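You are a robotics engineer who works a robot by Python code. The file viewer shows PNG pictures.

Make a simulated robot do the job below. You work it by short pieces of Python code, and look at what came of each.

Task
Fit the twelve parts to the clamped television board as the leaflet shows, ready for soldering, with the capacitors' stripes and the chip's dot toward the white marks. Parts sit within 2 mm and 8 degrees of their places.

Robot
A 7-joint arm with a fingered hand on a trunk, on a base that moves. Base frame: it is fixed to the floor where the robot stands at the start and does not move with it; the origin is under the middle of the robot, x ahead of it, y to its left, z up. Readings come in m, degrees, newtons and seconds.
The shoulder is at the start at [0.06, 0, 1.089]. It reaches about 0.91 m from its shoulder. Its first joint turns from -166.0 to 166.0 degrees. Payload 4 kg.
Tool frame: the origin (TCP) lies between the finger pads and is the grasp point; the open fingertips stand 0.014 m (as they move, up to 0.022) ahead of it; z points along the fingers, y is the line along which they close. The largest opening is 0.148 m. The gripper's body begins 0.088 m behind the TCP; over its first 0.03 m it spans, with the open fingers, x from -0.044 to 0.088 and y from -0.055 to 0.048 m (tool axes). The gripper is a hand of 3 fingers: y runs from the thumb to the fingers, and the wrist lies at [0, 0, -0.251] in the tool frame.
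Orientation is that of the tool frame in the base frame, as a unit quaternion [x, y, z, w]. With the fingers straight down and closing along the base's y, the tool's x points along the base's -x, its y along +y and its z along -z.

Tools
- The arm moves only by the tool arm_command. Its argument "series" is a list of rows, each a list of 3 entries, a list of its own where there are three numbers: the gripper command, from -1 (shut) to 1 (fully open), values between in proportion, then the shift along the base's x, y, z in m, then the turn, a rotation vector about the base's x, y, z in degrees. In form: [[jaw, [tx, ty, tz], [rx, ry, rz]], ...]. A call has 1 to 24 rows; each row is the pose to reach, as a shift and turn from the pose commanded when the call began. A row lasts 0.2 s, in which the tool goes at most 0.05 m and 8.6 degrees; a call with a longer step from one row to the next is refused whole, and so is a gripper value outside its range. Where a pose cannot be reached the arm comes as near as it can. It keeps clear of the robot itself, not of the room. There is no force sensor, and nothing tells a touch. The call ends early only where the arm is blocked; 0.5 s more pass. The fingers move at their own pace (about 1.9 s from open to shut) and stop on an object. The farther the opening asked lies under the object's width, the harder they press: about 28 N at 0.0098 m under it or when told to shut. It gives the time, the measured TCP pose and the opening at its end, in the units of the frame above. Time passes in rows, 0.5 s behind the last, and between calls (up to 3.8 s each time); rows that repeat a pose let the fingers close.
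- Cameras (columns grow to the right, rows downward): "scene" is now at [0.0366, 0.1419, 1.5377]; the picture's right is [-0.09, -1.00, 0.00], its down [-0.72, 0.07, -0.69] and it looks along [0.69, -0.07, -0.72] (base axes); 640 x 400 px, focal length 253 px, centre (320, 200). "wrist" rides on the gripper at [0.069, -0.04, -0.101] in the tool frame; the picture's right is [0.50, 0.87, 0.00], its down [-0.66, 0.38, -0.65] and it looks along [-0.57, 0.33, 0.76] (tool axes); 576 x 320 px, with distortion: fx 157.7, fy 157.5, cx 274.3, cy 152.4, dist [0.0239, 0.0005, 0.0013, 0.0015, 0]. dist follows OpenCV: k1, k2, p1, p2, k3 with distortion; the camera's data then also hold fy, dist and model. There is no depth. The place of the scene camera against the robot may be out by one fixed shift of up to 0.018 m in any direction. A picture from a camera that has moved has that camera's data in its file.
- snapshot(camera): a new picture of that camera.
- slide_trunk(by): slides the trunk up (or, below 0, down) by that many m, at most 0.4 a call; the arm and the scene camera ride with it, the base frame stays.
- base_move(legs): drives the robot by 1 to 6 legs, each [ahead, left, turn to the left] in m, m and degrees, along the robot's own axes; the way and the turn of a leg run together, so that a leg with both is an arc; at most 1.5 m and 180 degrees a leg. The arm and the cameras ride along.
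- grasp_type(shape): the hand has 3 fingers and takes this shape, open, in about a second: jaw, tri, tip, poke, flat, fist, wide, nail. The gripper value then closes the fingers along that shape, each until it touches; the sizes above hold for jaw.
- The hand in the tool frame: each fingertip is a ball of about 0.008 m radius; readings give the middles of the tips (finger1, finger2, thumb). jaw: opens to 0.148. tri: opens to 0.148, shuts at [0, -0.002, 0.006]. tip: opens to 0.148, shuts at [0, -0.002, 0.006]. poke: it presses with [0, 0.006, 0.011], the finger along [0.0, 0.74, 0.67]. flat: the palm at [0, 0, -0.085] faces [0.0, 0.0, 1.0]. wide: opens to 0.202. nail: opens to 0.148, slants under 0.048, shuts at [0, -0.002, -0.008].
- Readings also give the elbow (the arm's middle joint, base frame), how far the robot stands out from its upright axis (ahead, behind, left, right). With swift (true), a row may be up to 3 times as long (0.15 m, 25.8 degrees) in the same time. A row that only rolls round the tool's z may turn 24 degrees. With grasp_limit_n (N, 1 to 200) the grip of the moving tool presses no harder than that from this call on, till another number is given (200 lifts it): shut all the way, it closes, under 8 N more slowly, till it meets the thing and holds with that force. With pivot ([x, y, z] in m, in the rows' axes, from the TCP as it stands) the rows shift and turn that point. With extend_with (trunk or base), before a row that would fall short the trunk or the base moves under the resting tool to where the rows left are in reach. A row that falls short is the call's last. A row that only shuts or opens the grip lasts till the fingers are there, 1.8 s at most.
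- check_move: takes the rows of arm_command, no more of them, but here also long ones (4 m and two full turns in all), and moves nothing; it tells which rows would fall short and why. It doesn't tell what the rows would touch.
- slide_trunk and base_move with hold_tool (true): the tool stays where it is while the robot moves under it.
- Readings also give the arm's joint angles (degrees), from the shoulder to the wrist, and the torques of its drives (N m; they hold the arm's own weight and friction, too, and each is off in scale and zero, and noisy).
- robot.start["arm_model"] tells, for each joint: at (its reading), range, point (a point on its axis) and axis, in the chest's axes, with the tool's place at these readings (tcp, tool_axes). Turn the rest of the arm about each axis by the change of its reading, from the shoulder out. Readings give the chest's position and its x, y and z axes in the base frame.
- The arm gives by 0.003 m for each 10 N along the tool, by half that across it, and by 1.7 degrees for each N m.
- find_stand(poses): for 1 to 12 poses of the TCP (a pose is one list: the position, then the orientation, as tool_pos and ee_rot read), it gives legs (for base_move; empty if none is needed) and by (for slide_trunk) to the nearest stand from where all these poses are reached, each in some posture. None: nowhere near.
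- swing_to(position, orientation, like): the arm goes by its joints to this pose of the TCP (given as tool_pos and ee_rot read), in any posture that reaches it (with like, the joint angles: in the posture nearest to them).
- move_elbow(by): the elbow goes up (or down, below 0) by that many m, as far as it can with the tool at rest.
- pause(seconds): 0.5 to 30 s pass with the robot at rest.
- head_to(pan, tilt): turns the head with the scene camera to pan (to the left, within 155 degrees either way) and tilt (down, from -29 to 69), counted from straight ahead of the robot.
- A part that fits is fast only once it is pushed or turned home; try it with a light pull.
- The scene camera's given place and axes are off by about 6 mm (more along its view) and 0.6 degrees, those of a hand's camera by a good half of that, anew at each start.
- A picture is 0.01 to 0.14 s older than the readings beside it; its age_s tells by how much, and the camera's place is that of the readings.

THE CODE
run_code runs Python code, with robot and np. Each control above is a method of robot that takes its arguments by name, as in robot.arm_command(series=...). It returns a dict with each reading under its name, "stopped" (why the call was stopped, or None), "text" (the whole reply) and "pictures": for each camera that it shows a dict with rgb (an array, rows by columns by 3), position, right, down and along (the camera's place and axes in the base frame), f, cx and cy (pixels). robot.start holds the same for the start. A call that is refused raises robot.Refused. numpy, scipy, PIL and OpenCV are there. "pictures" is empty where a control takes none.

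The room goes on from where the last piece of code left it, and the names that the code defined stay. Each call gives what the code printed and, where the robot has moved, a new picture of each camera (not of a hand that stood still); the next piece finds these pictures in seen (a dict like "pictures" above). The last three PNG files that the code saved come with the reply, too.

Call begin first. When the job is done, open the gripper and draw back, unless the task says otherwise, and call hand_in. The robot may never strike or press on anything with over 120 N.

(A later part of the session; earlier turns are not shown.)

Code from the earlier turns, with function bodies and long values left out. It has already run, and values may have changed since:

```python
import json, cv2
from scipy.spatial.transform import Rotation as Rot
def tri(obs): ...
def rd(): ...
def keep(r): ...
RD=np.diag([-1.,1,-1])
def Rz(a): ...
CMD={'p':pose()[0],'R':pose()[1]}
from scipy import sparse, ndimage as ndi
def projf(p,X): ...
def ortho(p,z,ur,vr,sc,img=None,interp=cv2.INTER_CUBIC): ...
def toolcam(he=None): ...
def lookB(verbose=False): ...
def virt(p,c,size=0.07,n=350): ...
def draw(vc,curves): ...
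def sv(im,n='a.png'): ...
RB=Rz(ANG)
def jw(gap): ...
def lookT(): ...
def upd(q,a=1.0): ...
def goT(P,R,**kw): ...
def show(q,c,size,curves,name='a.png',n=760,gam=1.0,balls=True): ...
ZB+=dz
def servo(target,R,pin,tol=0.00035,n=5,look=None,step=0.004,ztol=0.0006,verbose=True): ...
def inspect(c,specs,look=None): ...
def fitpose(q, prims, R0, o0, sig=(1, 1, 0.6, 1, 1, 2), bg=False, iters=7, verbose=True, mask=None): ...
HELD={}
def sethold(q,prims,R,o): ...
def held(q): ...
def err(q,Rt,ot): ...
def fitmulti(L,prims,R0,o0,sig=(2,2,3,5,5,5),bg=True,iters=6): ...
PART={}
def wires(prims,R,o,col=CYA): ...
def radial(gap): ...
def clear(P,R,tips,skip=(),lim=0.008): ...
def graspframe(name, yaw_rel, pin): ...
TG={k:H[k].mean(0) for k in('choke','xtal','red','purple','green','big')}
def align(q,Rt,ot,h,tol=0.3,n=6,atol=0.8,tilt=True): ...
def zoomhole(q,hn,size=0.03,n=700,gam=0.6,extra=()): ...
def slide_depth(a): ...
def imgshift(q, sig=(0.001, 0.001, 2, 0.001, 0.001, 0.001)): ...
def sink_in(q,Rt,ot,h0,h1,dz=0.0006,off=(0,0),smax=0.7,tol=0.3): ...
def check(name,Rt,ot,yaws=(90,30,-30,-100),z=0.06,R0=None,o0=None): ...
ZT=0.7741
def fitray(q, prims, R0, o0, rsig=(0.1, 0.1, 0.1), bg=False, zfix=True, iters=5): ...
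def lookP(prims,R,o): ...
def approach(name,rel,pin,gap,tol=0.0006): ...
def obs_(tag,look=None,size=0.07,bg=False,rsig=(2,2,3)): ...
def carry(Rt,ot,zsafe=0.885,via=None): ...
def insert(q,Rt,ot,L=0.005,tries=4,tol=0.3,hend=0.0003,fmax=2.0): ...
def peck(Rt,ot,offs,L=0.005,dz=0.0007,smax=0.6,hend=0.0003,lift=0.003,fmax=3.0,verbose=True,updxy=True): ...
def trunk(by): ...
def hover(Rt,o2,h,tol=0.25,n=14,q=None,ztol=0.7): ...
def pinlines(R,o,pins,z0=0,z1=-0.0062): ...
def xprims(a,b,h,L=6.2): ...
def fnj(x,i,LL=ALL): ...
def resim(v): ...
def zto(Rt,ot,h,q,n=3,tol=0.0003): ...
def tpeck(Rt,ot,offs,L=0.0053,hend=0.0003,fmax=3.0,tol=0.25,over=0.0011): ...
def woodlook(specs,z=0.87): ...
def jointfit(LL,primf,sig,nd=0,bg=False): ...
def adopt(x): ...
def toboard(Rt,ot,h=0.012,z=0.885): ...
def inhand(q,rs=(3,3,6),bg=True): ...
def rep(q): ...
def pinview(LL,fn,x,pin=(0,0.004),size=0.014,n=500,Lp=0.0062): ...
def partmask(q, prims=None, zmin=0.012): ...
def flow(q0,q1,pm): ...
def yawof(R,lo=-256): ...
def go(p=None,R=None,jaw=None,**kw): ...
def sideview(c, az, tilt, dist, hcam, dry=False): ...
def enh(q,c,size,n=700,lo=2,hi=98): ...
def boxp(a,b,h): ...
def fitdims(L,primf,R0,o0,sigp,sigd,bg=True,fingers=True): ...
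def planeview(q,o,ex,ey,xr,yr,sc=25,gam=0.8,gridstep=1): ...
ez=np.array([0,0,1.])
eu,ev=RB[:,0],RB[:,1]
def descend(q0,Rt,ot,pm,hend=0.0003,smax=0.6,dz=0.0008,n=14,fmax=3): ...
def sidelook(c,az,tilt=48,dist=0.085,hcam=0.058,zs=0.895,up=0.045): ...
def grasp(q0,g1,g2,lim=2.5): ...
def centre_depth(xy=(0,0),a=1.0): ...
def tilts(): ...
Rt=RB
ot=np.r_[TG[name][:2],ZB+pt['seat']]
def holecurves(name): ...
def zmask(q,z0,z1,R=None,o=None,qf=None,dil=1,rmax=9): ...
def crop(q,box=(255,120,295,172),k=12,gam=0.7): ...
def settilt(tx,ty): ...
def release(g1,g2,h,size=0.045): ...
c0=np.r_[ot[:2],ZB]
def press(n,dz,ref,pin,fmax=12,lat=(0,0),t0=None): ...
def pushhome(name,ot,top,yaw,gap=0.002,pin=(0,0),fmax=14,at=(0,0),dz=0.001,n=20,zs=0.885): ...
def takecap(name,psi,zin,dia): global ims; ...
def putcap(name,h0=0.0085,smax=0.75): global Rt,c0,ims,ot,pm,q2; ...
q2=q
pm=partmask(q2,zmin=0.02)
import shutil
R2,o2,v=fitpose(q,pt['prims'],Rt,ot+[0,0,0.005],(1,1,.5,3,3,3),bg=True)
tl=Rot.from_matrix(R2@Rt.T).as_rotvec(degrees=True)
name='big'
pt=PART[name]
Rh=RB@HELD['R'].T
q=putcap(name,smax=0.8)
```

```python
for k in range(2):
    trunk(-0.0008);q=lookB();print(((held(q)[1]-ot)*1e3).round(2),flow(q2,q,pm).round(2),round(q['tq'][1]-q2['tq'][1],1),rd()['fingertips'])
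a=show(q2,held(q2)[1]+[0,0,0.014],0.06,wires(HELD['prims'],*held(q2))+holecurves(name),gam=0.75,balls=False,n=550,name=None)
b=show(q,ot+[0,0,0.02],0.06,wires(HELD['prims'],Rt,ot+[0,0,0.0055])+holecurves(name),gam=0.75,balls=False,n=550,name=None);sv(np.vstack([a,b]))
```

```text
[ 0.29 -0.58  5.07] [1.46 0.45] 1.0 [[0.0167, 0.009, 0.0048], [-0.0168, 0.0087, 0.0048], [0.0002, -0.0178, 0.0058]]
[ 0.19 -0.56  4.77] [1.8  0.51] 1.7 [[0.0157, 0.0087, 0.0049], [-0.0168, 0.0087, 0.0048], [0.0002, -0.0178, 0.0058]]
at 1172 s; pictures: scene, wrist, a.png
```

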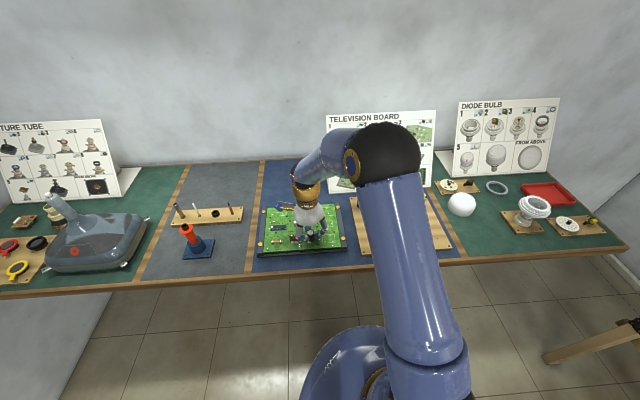

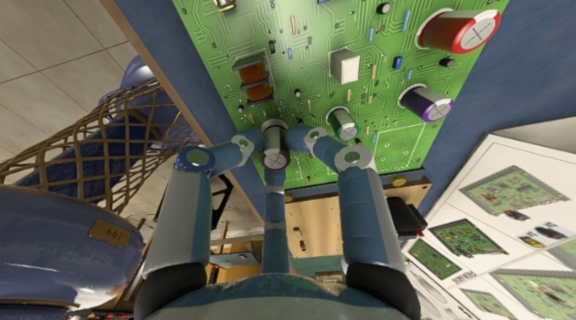

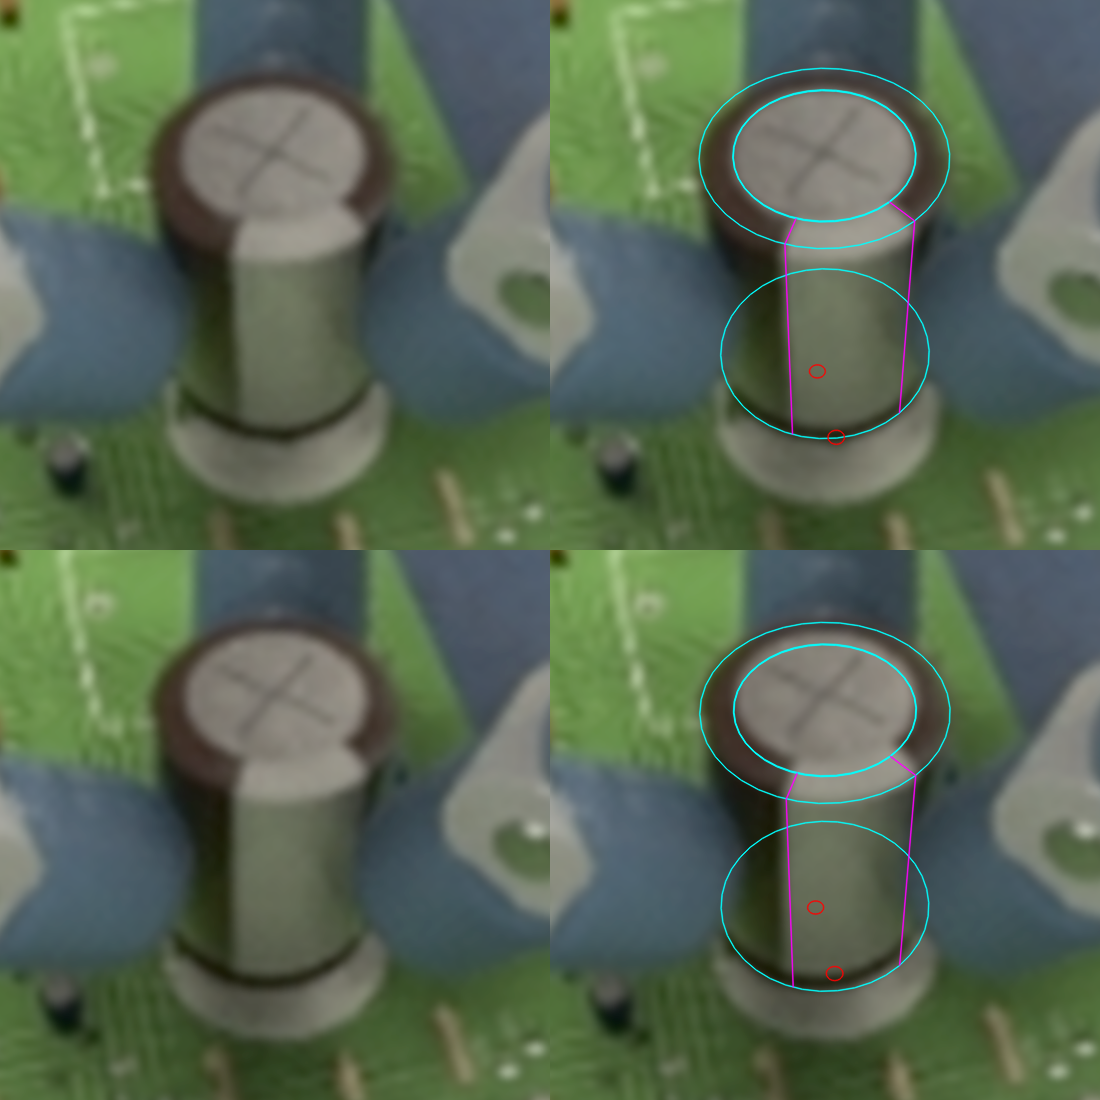

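```python
q=release(0.027,0.0305,0.0055,size=0.06)
R2,o2,v=fitpose(q,pt['prims'],Rt,ot+[0,0,0.0055],(1,1,.5,3,3,3),bg=True);tl=Rot.from_matrix(R2@Rt.T).as_rotvec(degrees=True);print((o2-ot)*1e3,tl)
shutil.copy('a.png','b.png')
if np.linalg.norm(tl[:2])<4.5:
    go(jaw=jw(0.034),hold=0);go(CMD['p']+[0,0,0.045],step=0.008,hold=0)
    pt['R'],pt['o']=Rt,ot+[0,0,0.006]
    qA=sidelook(ot,0,hcam=0.072,dist=0.09,zs=0.905)
    A1=planeview(qA,c0,-ev,ez,(-17,17),(-12,46),sc=17);sv(A1[0])
```

```text
rel1 [1.21 0.12]
rel2 [1.92 4.71]
fit [-0.23 -0.81 -0.54  0.15 -3.72 -6.28] sd [0.14 0.09 0.16 0.24 0.3  0.52] rms 12.73 it 2
[-0.2262 -0.8087  4.9581] [ 0.1522 -3.7236 -6.2811]
side 0 17 {}
at 1186 s; pictures: scene, wrist, b.png, a.png
```

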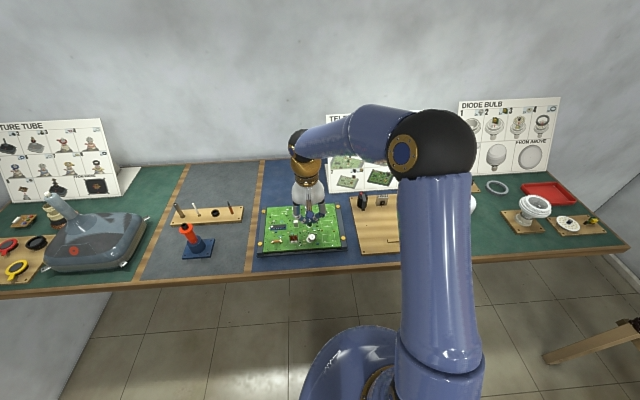

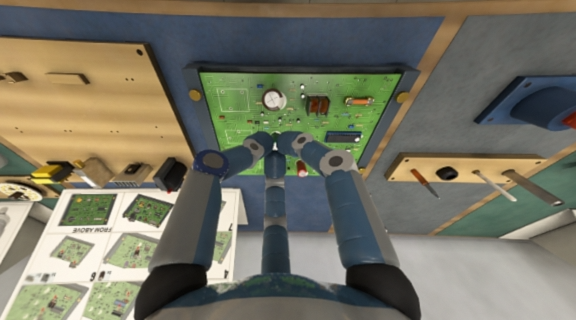

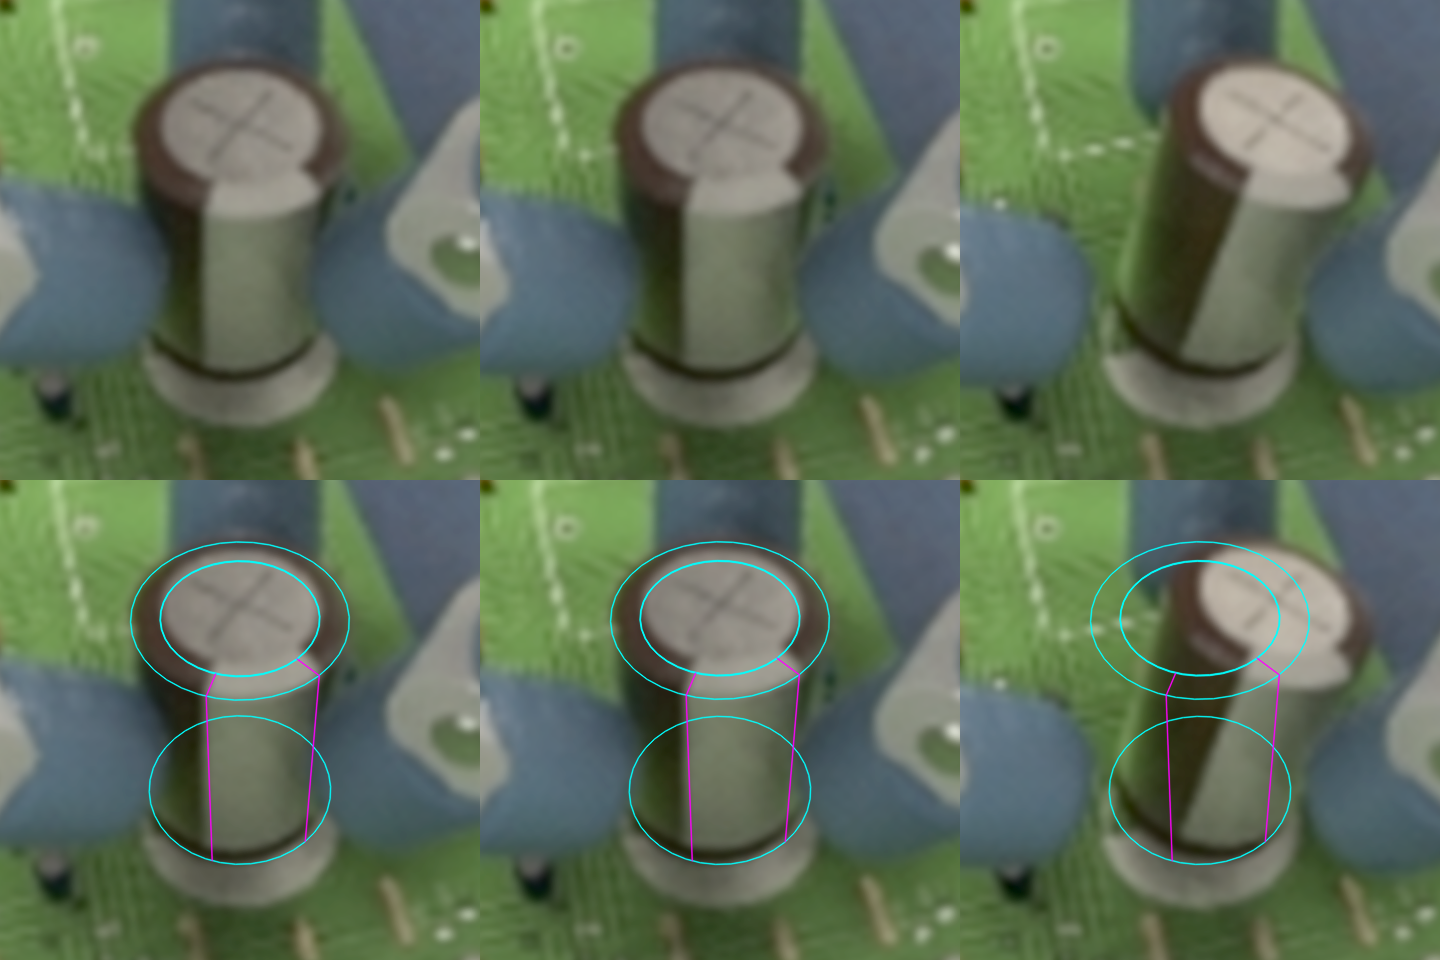

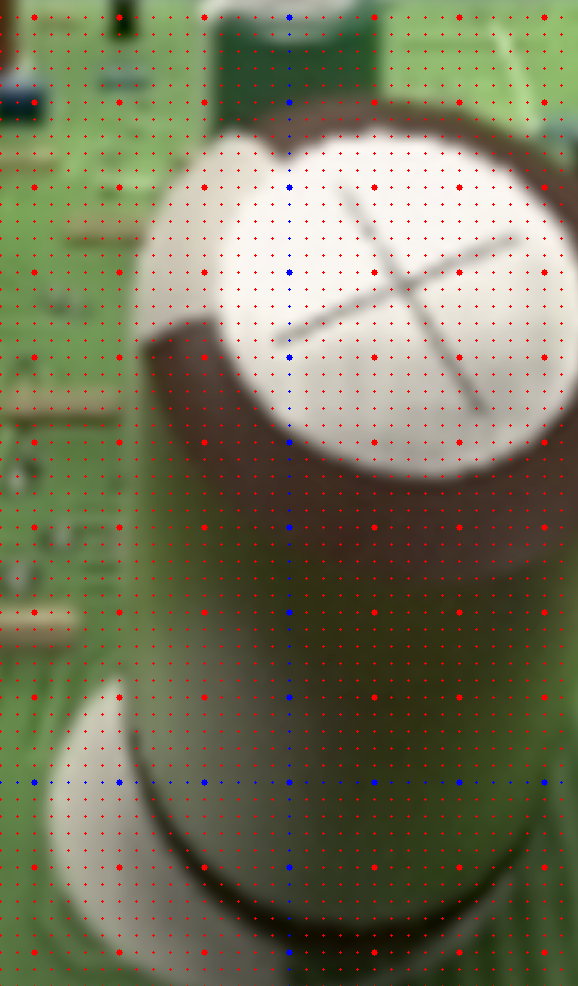

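```python
go(jaw=0.5,hold=0)
Lb=inspect(ot+[-0.008,-0.002,0],[(0,0,ZB+0.075,y) for y in(-30,40,-90,-150,-210)])
sv(np.hstack([virt(q,ot+[-0.008,-0.002,0.015],0.07,320)['rgb'] for q in Lb]))
print([q['n'] for q in Lb])
```

```text
[41, 49, 54, 43, 40]
at 1201 s; pictures: scene, wrist, a.png
```

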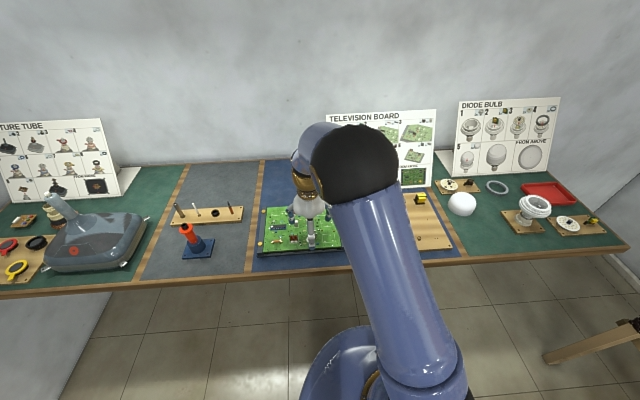

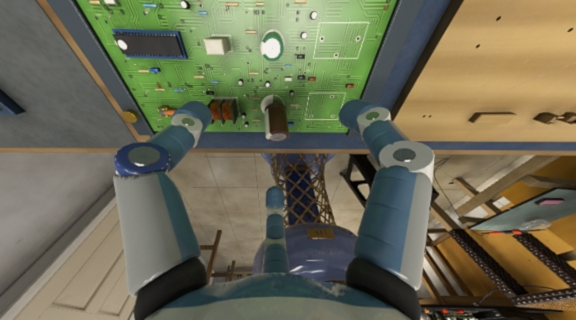

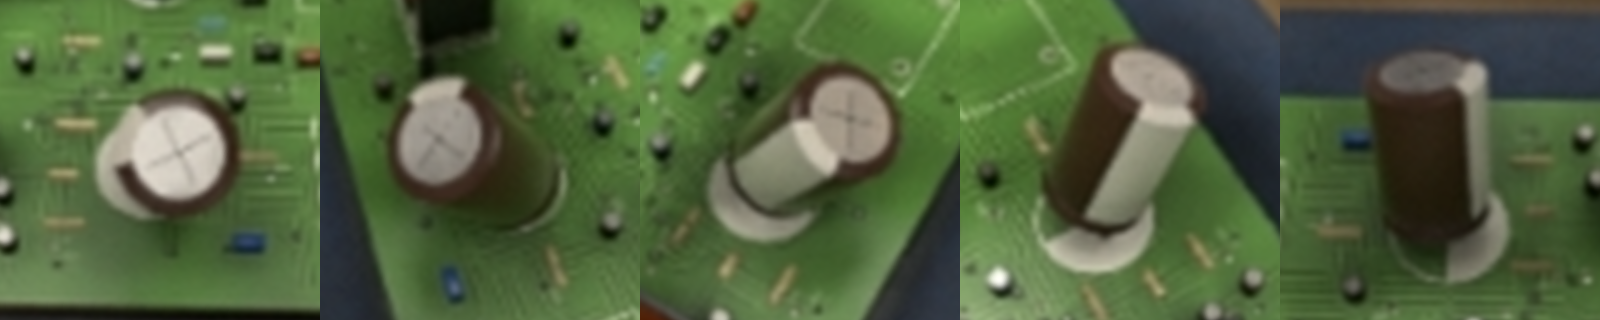

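```python
cc=ot+[-0.008,-0.002,0.015];VC=[virt(q,cc,0.07,320) for q in Lb]
X,e=tri(list(zip(VC,[np.array(a,float) for a in[(181,153),(117,139),(210,119),(191,75),(142,72)]])));print((X-c0)*1e3,e)
ob=c0+np.array([-0.003,-0.003,0.007]);ax=X-ob;ax/=np.linalg.norm(ax);print(ax,np.degrees(np.arccos(ax[2])))
w=np.cross([0,0,1],ax);R0=Rot.from_rotvec(w/np.linalg.norm(w)*np.arccos(ax[2])).as_matrix()@Rz(-15);o0=X-ax*0.0333
R,o=fitmulti(Lb,pt['prims'],R0,o0,sig=(3,3,3,8,8,15));R,o=fitmulti(Lb,pt['prims'],R,o,sig=(3,3,3,8,8,15))
print((o-c0)*1e3,R.round(3),np.degrees(np.arccos(R[2,2])),(o+R[:,2]*0.0329-X)*1e3)
sv(np.vstack([np.hstack([v['rgb'] for v in VC]),np.hstack([draw(v,wires(pt['prims'],R,o)) for v in VC])]));pt['R'],pt['o']=R,o
```

```text
[-17.6521  -5.7155  37.4847] [2.4, 2.0, 2.0, 1.9, 1.5]
[-0.4318 -0.08    0.8984] 26.050408489288934
fit [ 0.87 -0.13  0.75  0.14 -1.51 -1.76] sd [0.08 0.08 0.06 0.19 0.16 0.22] rms 7.63 it 2
fit [ 0.09  0.06  0.03  0.14 -0.18 -0.08] sd [0.08 0.08 0.06 0.18 0.16 0.22] rms 7.63 it 0
[-2.3099 -3.1156  8.3439] [[ 0.854  0.241 -0.461]
 [-0.305  0.95  -0.07 ]
 [ 0.421  0.2    0.885]] 27.764522543162123 [ 0.1904  0.295  -0.0286]
at 1201 s; pictures: a.png
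```

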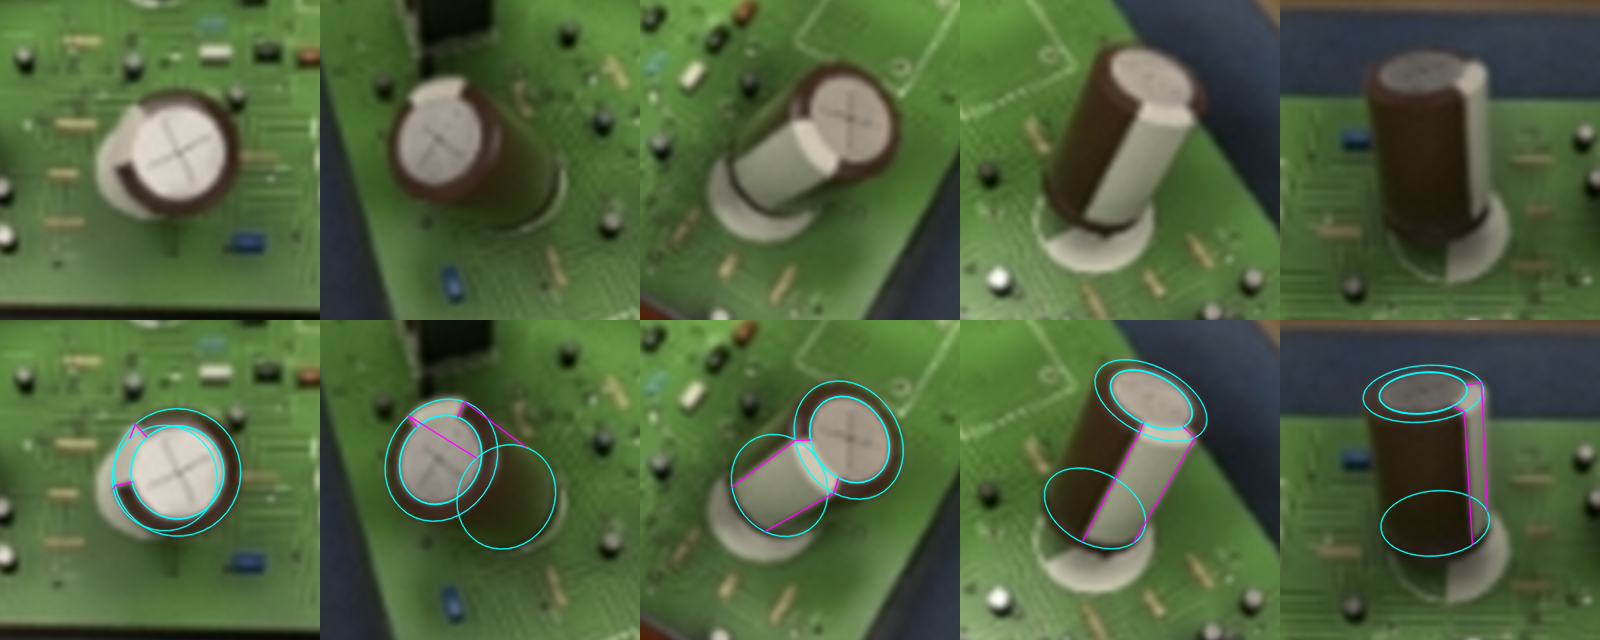

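```python
RG,PG=graspframe(name,-120,(0,0,24));P=pt['o']-RG@PG;axp=pt['R'][:,2]
print(clear(P,RG,radial(0.035),[name],lim=0.015),[(P+RG@np.array(t))[2]-ZB for t in radial(0.035)])
go([CMD['p'][0],CMD['p'][1],0.895],hold=0);go(R=Rz(-135)@RD,jaw=jw(0.035),hold=0,grasp_limit_n=3)
if rd()['elbow'][2]<1.24: keep(robot.move_elbow(by=0.15))
goT(P+axp*0.06,RG,hold=2);q=lookB(True);upd(q);print(rd()['joint angles'],rd()['elbow'])
goT(P+axp*0.028,RG,hold=3,step=0.015);q=lookB(True);upd(q)
show(q,pt['o']+axp*0.016,0.06,wires(pt['prims'],pt['R'],pt['o']),gam=0.75,balls=False,n=500,name='b.png')
goT(P+axp*0.01,RG,hold=3,step=0.008);q=lookB(True);upd(q)
q=servo(pt['o'],RG,PG,tol=0.0005,ztol=0.0006,n=6);q0=q
sethold(q,pt['prims'],pt['R'],pt['o']);HELD['name']=name;print(HELD['o']*1e3)
show(q,pt['o']+axp*0.016,0.06,wires(pt['prims'],pt['R'],pt['o']),gam=0.75,balls=False,n=500);
```

```text
{('cans', 2): np.float64(10.3)} [np.float64(0.03611335844670949), np.float64(0.019160218569866605), np.float64(0.017541061857409668)]
loc n 37 / 40 med 0.16 shift mm [ 0.41 -0.69  0.26] deg [-0.05 -0.04 -0.11]
[-32.9, 17.3, -14.0, 132.1, -15.3, 4.1, 82.3] [0.3328, 0.0956, 1.3506]
loc n 33 / 36 med 0.2 shift mm [ 0.08 -0.52 -0.29] deg [-0.03 -0.04  0.04]
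loc n 27 / 32 med 0.19 shift mm [-0.19 -0.09 -0.08] deg [ 0.06 -0.02  0.01]
  err mm [-0.35  1.12 -0.88] deg [ 0.31  0.25 -0.11] n 25 tq -12.7 -3.53
  err mm [ 0.68  1.11 -0.1 ] deg [ 0.35  0.28 -0.14] n 25 tq -12.48 -3.51
  err mm [0.21 0.04 0.58] deg [-0.36 -0.11  0.35] n 29 tq -12.29 -3.56
[-0.3809 -0.2597 24.4096]
at 1212 s; pictures: scene, wrist, b.png, a.png
```

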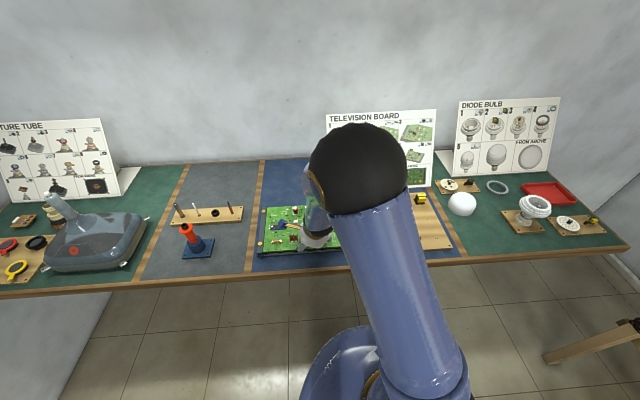

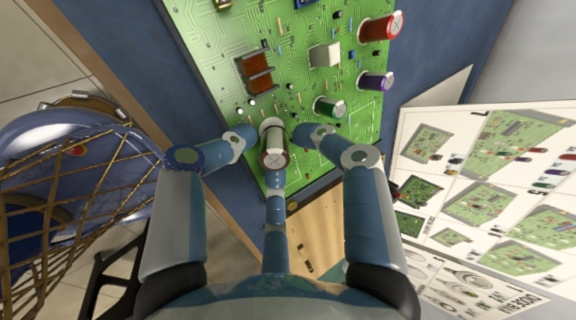

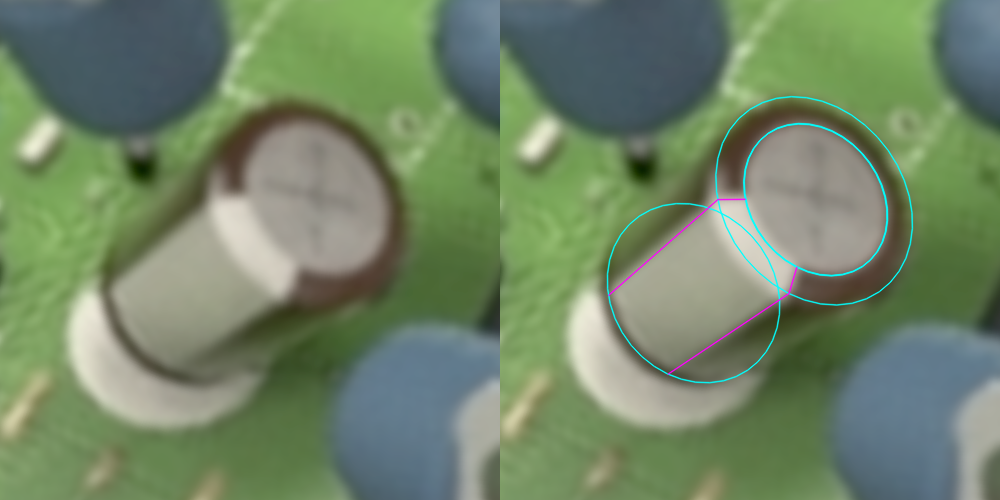

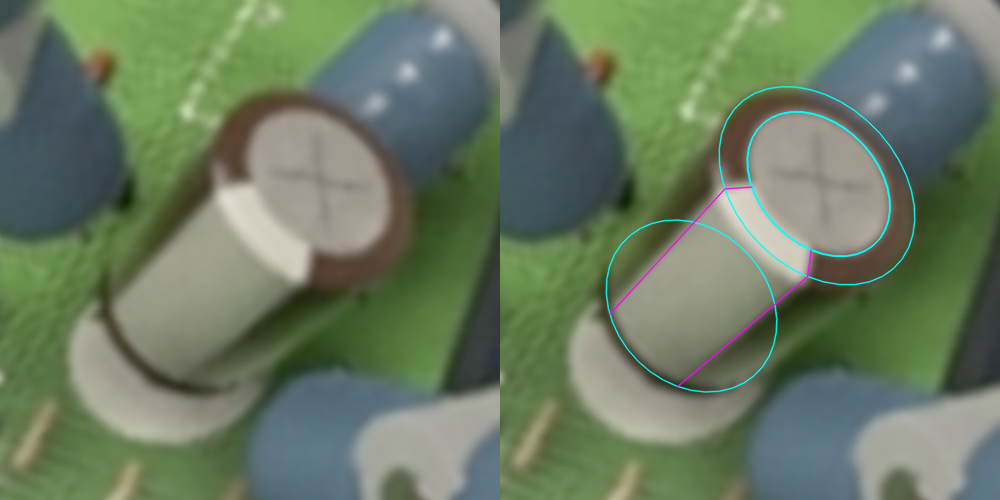

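```python
def flowpx(q0,q1,pm):
    xs,ys,c=pm;f=lambda q:cv2.GaussianBlur(q['rgb'].astype(np.float32),(0,0),0.6)
    A,B_=f(q0),f(q1);a=A[ys,xs];d=np.zeros(2);w=np.ones(a.size)
    smp=lambda I,dx,dy:np.stack([ndi.map_coordinates(I[...,k],[ys+dy,xs+dx],order=3,prefilter=False) for k in range(3)],1)
    B_=np.stack([ndi.spline_filter(B_[...,k]) for k in range(3)],-1)
    for it in range(20):
        b=smp(B_,*d);gx=(smp(B_,d[0]+.3,d[1])-smp(B_,d[0]-.3,d[1]))/.6;gy=(smp(B_,d[0],d[1]+.3)-smp(B_,d[0],d[1]-.3))/.6
        J=np.c_[gx.ravel(),gy.ravel(),np.kron(np.ones((len(a),1)),np.eye(3)),(b-b.mean(0)).ravel()];r=(a-b).ravel()
        s=np.linalg.solve(J.T@(J*w[:,None])+1e-3*np.eye(6),J.T@(w*r));d+=np.clip(s[:2],-.5,.5);res=r-J@s;w=1/(1+(res/6)**2)
    return d
def toolshift(q0,q,m):
    C=HELD['o']+HELD['R']@m[2];tc=toolcam();Jm=np.array([projf(tc,(C+v_*1e-3)[None])[0]-projf(tc,C[None])[0] for v_ in np.eye(3)[:2]]).T
    return np.linalg.solve(Jm,flowpx(q0,q,m))
go(jaw=jw(0.0282),hold=1,grasp_limit_n=2.5);go(jaw=jw(0.0197),hold=3,grasp_limit_n=2.5);q1=lookB();print(rd()['finger_gap'],rd()['fingertips'])
mt=zmask(q0,0.0326,1,pt['R'],pt['o'],q1,rmax=0.0089);mb=zmask(q0,-1,0.004,pt['R'],pt['o'],q1)
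print('closed',toolshift(q0,q1,mt).round(2),toolshift(q0,q1,mb).round(2))
go(CMD['p']+[0,0,0.01],step=0.002,hold=2);qa=lookB();print('lifted',toolshift(q0,qa,mt).round(2),toolshift(q0,qa,mb).round(2))
go(CMD['p']+[0,0,0.025],step=0.008,hold=0)
Rh=Rt@HELD['R'].T;P=ot-Rh@HELD['o'];goT(P+[0,0,0.04],Rh,hold=3,astep=4);q=lookB();upd(q)
if rd()['elbow'][2]<1.24: keep(robot.move_elbow(by=0.15))
goT(P+[0,0,0.013],Rh,hold=3,step=0.01);q=lookB();upd(q);err(q,Rt,ot);print('upright',toolshift(q0,q,mt).round(2),toolshift(q0,q,mb).round(2))
im=np.hstack([crop(a,(253,116,297,176),11) for a in(q0,q1,q)]);im[::44]=255;sv(im,'b.png')
show(q,held(q)[1]+[0,0,0.014],0.06,wires(HELD['prims'],*held(q))+holecurves(name),gam=0.75,balls=False,n=550);
```

```text
0.0221 [[0.0163, 0.0091, 0.0063], [-0.0153, 0.0085, 0.0051], [0.0004, -0.0193, 0.0057]]
closed [ 1.11 -0.18] [ 0.56 -0.49]
lifted [ 1.08 -0.3 ] [ 0.62 -0.83]
  part err mm [-0.2   1.27 12.9 ] deg [-0.03  0.18 -0.21] tq -16.26 tips [[16.3, 10.0, 6.6], [-15.3, 8.5, 5.1], [0.4, -19.3, 5.7]] t 1220.9
upright [ 1.71 -0.04] [ 0.4  -1.02]
at 1221 s; pictures: scene, wrist, b.png, a.png
```

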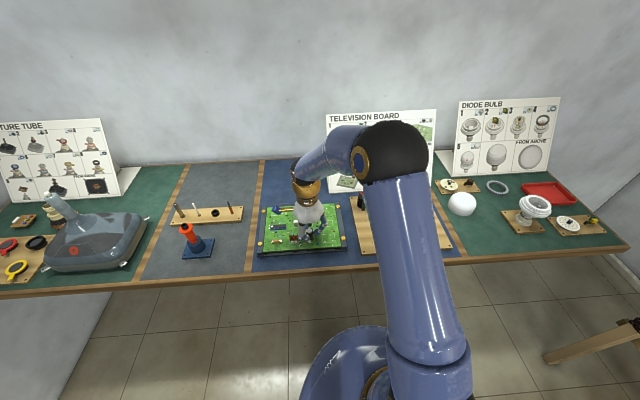

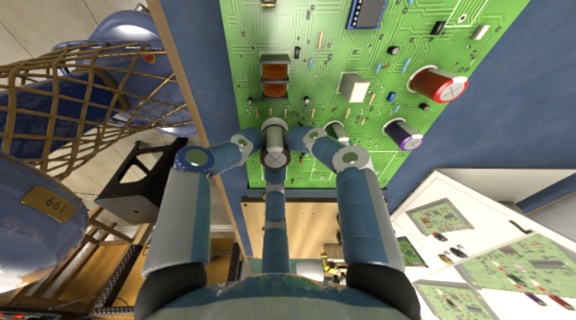

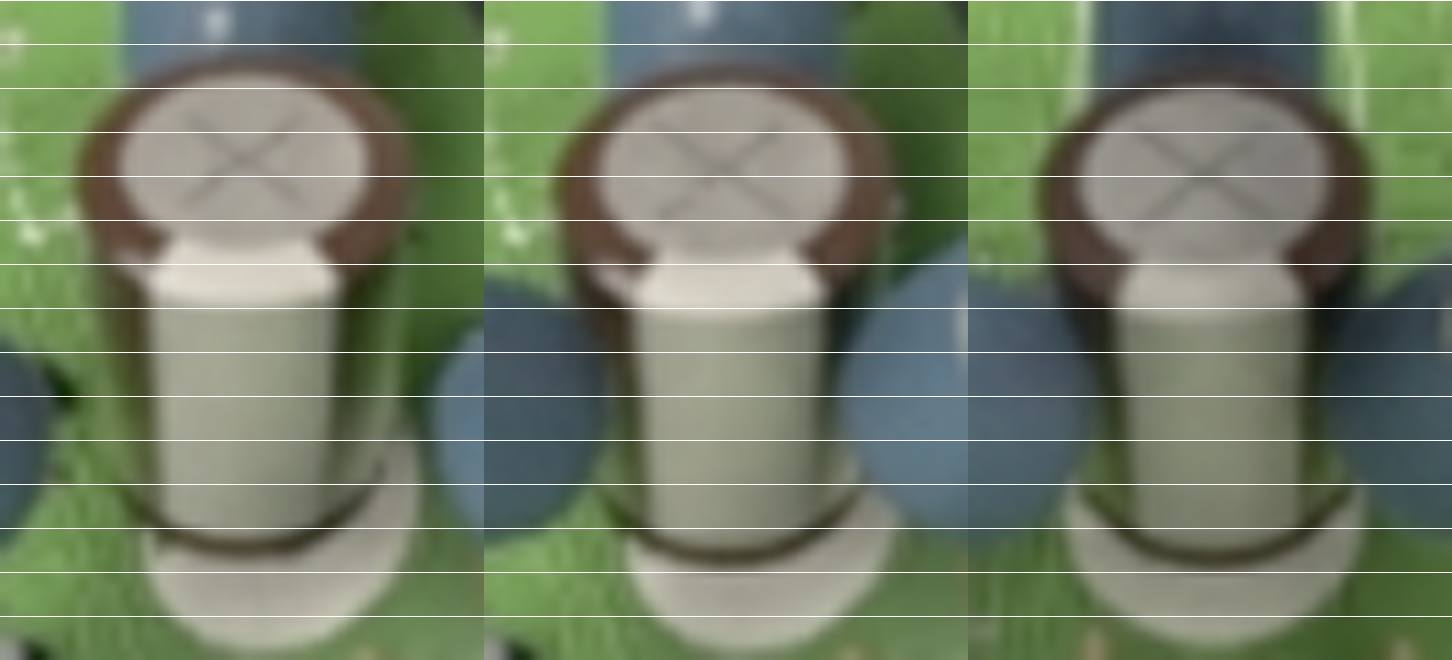

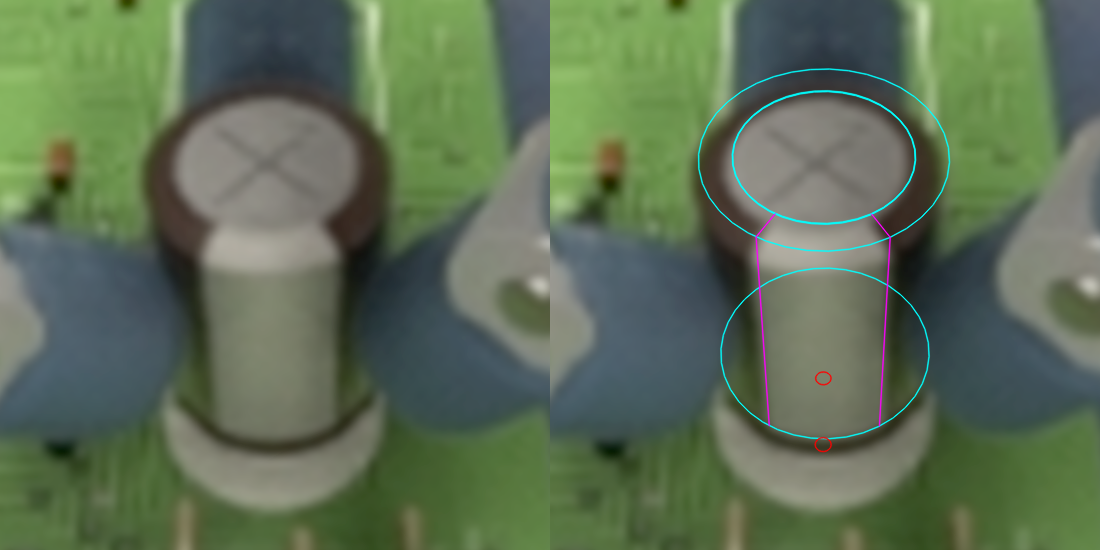

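```python
ft=np.array([0.8,-0.6]);tp_=np.array([1.5,-0.15]);t0_=np.degrees(HELD['R'][:2,2])
HELD['o']=HELD['o']+np.r_[ft+(tp_-ft)*13/33,0]*1e-3;settilt(*(t0_+np.degrees((tp_-ft)/33)))
R,o=held(q);R2,o2,v=fitray(q,HELD['prims'],R,o,(.01,.01,4),True);print('fit',q['R'].T@(o2-o)*1e3,Rot.from_matrix(R2@R.T).as_rotvec(degrees=True));HELD['R']=q['R'].T@R2;print(HELD['o']*1e3,tilts())
q=hover(Rt,ot,0.009,q=q,tol=0.3);q2=q;pm=partmask(q2,zmin=0.025);print()
a=show(q2,held(q2)[1]+[0,0,0.014],0.06,wires(HELD['prims'],*held(q2))+holecurves(name),gam=0.75,balls=False,n=550,name=None)
q=descend(q2,Rt,ot,pm,smax=1.0)
b=show(q,ot+[0,0,0.02],0.06,wires(HELD['prims'],Rt,ot+[0,0,0.0055])+holecurves(name),gam=0.75,balls=False,n=550,name=None);sv(np.vstack([a,b]))
```

```text
fit [ 0.1545 -0.1155 -0.0005] [0.0003 0.0004 1.5373]
[ 0.4192 -0.8596 24.4052] (array([1.2, 0.9]), np.float64(-31.1))
 hover [ 0.04 -0.16  8.82] [-0.3  0.4  0.3] moves 10 
   [ 0.24 -0.    8.1 ] yaw 0.3 flow [0.   0.01] dtq 0.5 22
   [0.2  0.08 7.01] yaw 0.3 flow [ 0.14 -0.16] dtq 0.3 26
   [0.24 0.11 7.02] yaw 0.3 flow [ 0.08 -0.16] dtq 0.1 25
   [0.   0.28 5.83] yaw 0.3 flow [ 0.09 -0.07] dtq 0.3 25
   [0.19 0.27 5.12] yaw 0.3 flow [ 0.41 -0.1 ] dtq 1.0 25
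   [0.14 0.34 4.87] yaw 0.3 flow [ 0.56 -0.1 ] dtq 1.5 24
   [0.12 0.39 4.68] yaw 0.3 flow [ 0.64 -0.08] dtq 2.0 24
   [0.01 0.39 3.38] yaw 0.3 flow [1.72 0.1 ] dtq 1.4 24
at 1233 s; pictures: scene, wrist, a.png
```

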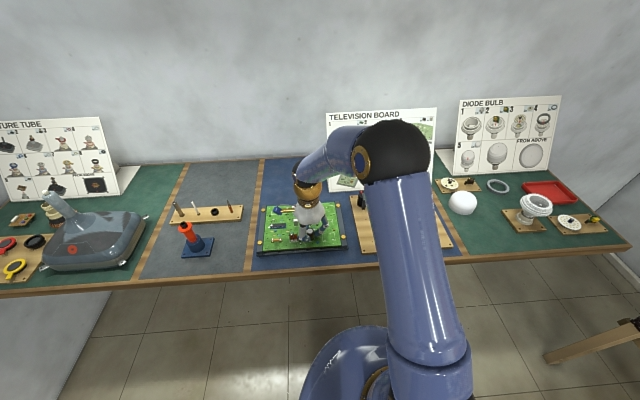

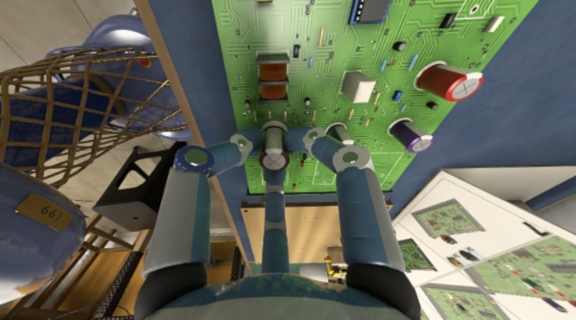

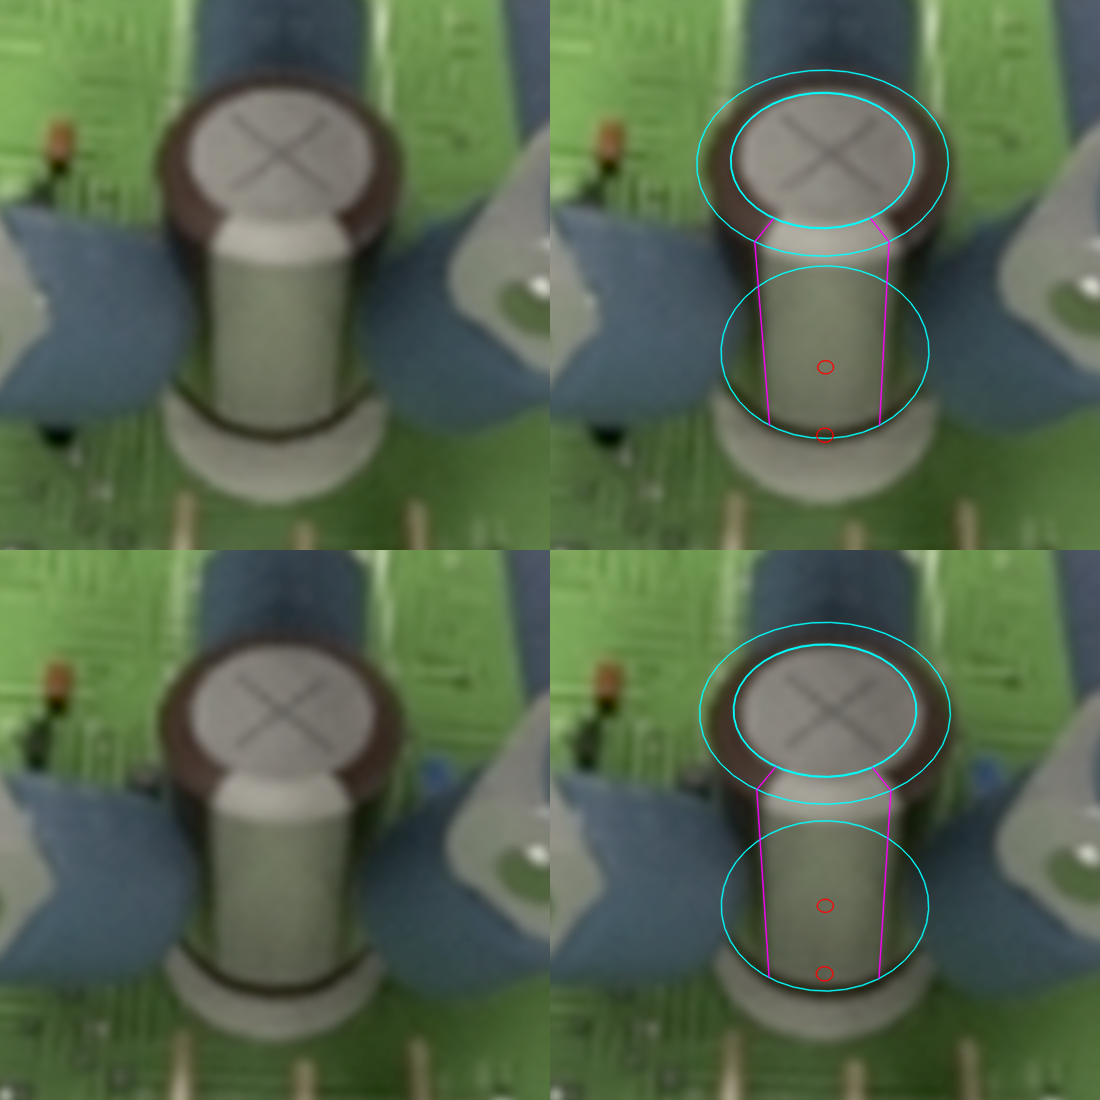

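```python
def gpush(qref,pm,lim,hstop=0.002,n=12,fmax=6.0,smax=4.0,jaw=None):
    go(jaw=jaw,hold=3,grasp_limit_n=lim);t0=qref['tq'][1]
    q=lookB();f_=flow(qref,q,pm);print('firm',((held(q)[1]-ot)*1e3).round(2),f_.round(2),rd()['finger_gap'])
    for k in range(n):
        trunk(-0.001);q=lookB();f_=flow(qref,q,pm);e=(held(q)[1]-ot)*1e3;hp=e[2]+f_[0]
        print('  ',e.round(2),'flow',f_.round(2),'part h %.2f'%hp,'dtq %.1f'%(q['tq'][1]-t0),q['n'])
        if hp<hstop*1e3 or q['tq'][1]-t0>fmax or f_[0]>smax: break
    q['hp']=hp;return q
q=gpush(q2,pm,7,fmax=5.5)
show(q,ot+[0,0,0.02],0.06,wires(HELD['prims'],Rt,ot+[0,0,q['hp']*1e-3])+holecurves(name),gam=0.75,balls=False,n=550);
```

```text
firm [-0.06  0.44  3.23] [ 1.89 -0.36] 0.0235
   [-0.09  0.3   2.97] flow [ 2.08 -0.33] part h 5.05 dtq 1.9 21
   [-0.05  0.39  2.59] flow [ 2.2  -0.35] part h 4.79 dtq 2.4 22
   [-0.17  0.63  1.27] flow [ 2.06 -0.33] part h 3.32 dtq 2.6 26
   [-0.23  0.34  1.06] flow [ 2.33 -0.29] part h 3.39 dtq 2.8 27
   [-0.16  0.42  0.43] flow [ 2.51 -0.35] part h 2.93 dtq 4.1 22
   [-0.12  0.47 -1.53] flow [ 2.4  -0.41] part h 0.86 dtq 3.4 23
at 1237 s; pictures: scene, wrist, a.png
```

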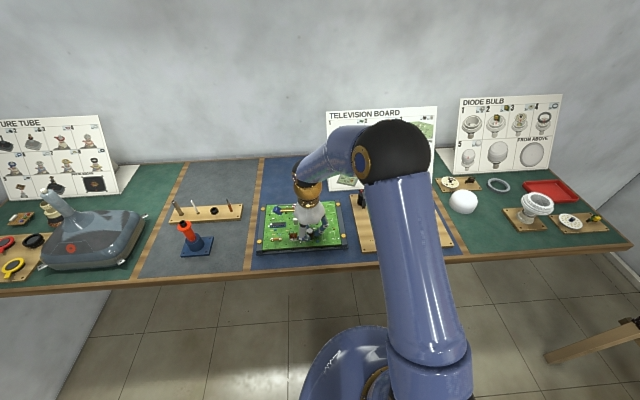

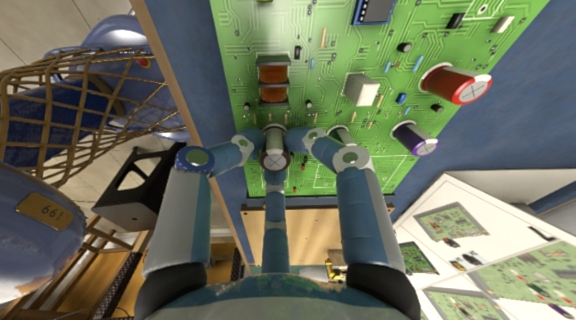

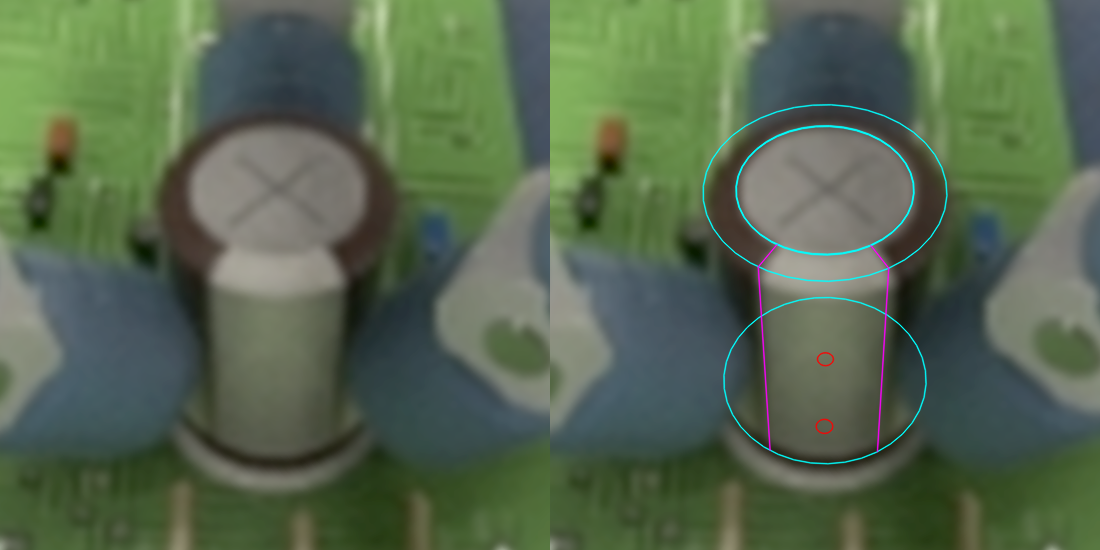

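```python
go(jaw=jw(0.033),hold=1,grasp_limit_n=3);go(CMD['p']+[0,0,0.045],step=0.008,hold=0)
pt['R'],pt['o']=Rt,ot+[0,0,0.001]
Lp=pushhome(name,ot,0.0329,-120,gap=0.002)
go(jaw=0.5,hold=0);L=check(name,Rt,ot,yaws=(-150,-60,30),z=0.075)
```

```text
clear {}
  err mm [ 0.31 -0.57 -0.47] deg [-0.15  0.02  0.32] n 25 tq -15.6 -4.9
  pos [-0.51 -0.42  4.47] lag [-0.7 -0.1  0.9] F~ -0.3 n 27
  pos [-0.43 -0.23  3.15] lag [-0.8 -0.1  0.6] F~ 0.0 n 27
  pos [-0.34 -0.18  2.86] lag [-0.7 -0.   1.3] F~ 0.8 n 28
  pos [-0.36 -0.14  2.9 ] lag [-0.8  0.   2.4] F~ 0.8 n 28
  pos [-0.23 -0.01  2.45] lag [-0.6  0.2  2.9] F~ 1.1 n 28
  pos [-0.26 -0.82  2.03] lag [-0.7 -0.6  3.5] F~ 2.7 n 27
  pos [-0.1  -1.19  1.7 ] lag [-0.6 -1.3  4.2] F~ 5.7 n 27
  pos [ 0.03 -0.92  1.52] lag [-0.5 -1.4  5. ] F~ 8.2 n 26
  pos [-0.16 -0.56  1.68] lag [-0.7 -1.4  6.2] F~ 11.4 n 29
  pos [-0.48 -0.71  1.49] lag [-1.1 -1.8  7. ] F~ 13.0 n 28
  pos [-0.28 -0.81  1.34] lag [-1.1 -2.2  7.8] F~ 15.3 n 26
fit [ 0.05  0.1  -0.24  1.2  -0.18 -0.36] sd [0.1  0.11 0.07 0.21 0.2  0.39] rms 8.21 it 2
big offset mm [0.05 0.1  0.26] deg [ 1.2 -0.2 -0.4] [47, 49, 42]
at 1264 s; pictures: scene, wrist, a.png
```

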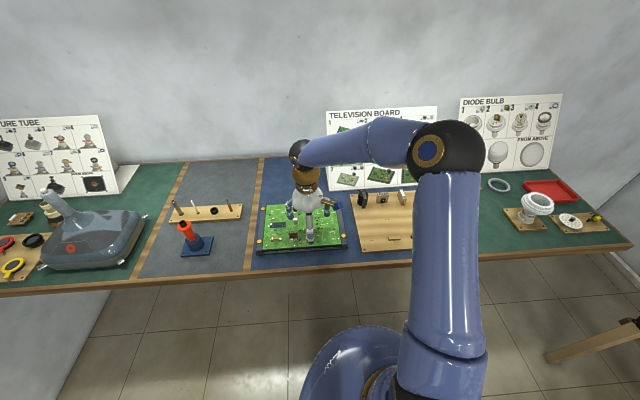

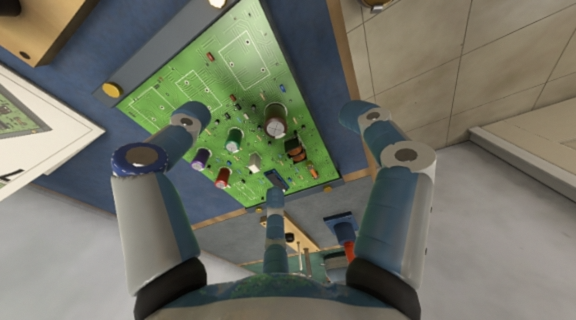

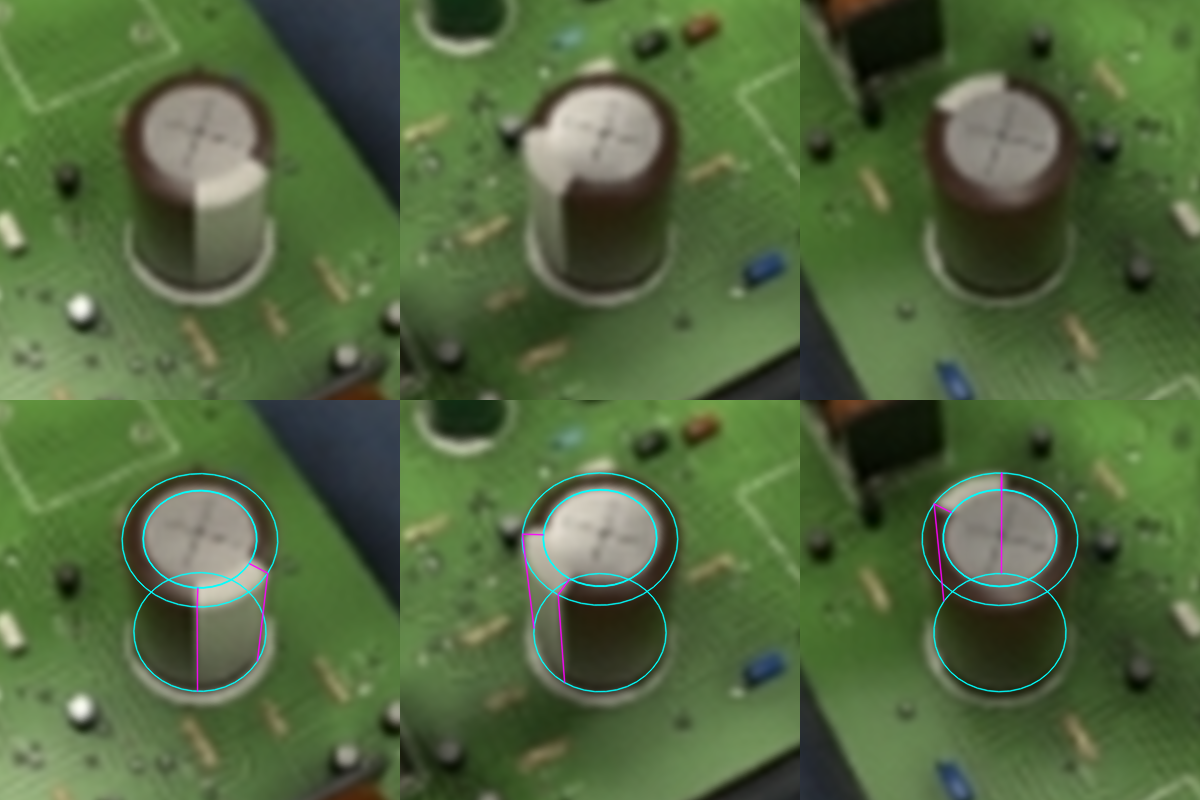

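```python
go([CMD['p'][0],CMD['p'][1],0.90],hold=0);go(R=Rz(-60)@RD,jaw=0.7,hold=0)
TL=[]
for u_,v_,yaw in[(0.78,-0.16,-90),(0.79,-0.22,-30),(0.79,-0.30,-30),(0.79,-0.33,30),(0.79,-0.25,40),(0.79,-0.15,20),(0.80,-0.16,-150),(0.80,-0.28,-130),(0.80,-0.33,-200),(0.79,-0.2,-215)]:
    goT([u_,v_,0.868],Rz(yaw)@RD,hold=3);TL.append(lookT())
    if rd()['elbow'][2]<1.18: keep(robot.move_elbow(by=0.1))
print(PART['choke']['tray'][1],rd()['joint angles'])
sv(np.vstack([np.hstack([ortho(q,ZT,(0.62,0.89),(-0.41,-0.08),1200) for q in TL[i:i+4]]) for i in(0,4)]))
```

```text
[ 0.7566 -0.1271  0.7765] [5.7, 47.8, -14.2, 69.5, 12.2, 64.2, 104.6]
at 1291 s; pictures: scene, wrist, a.png
```

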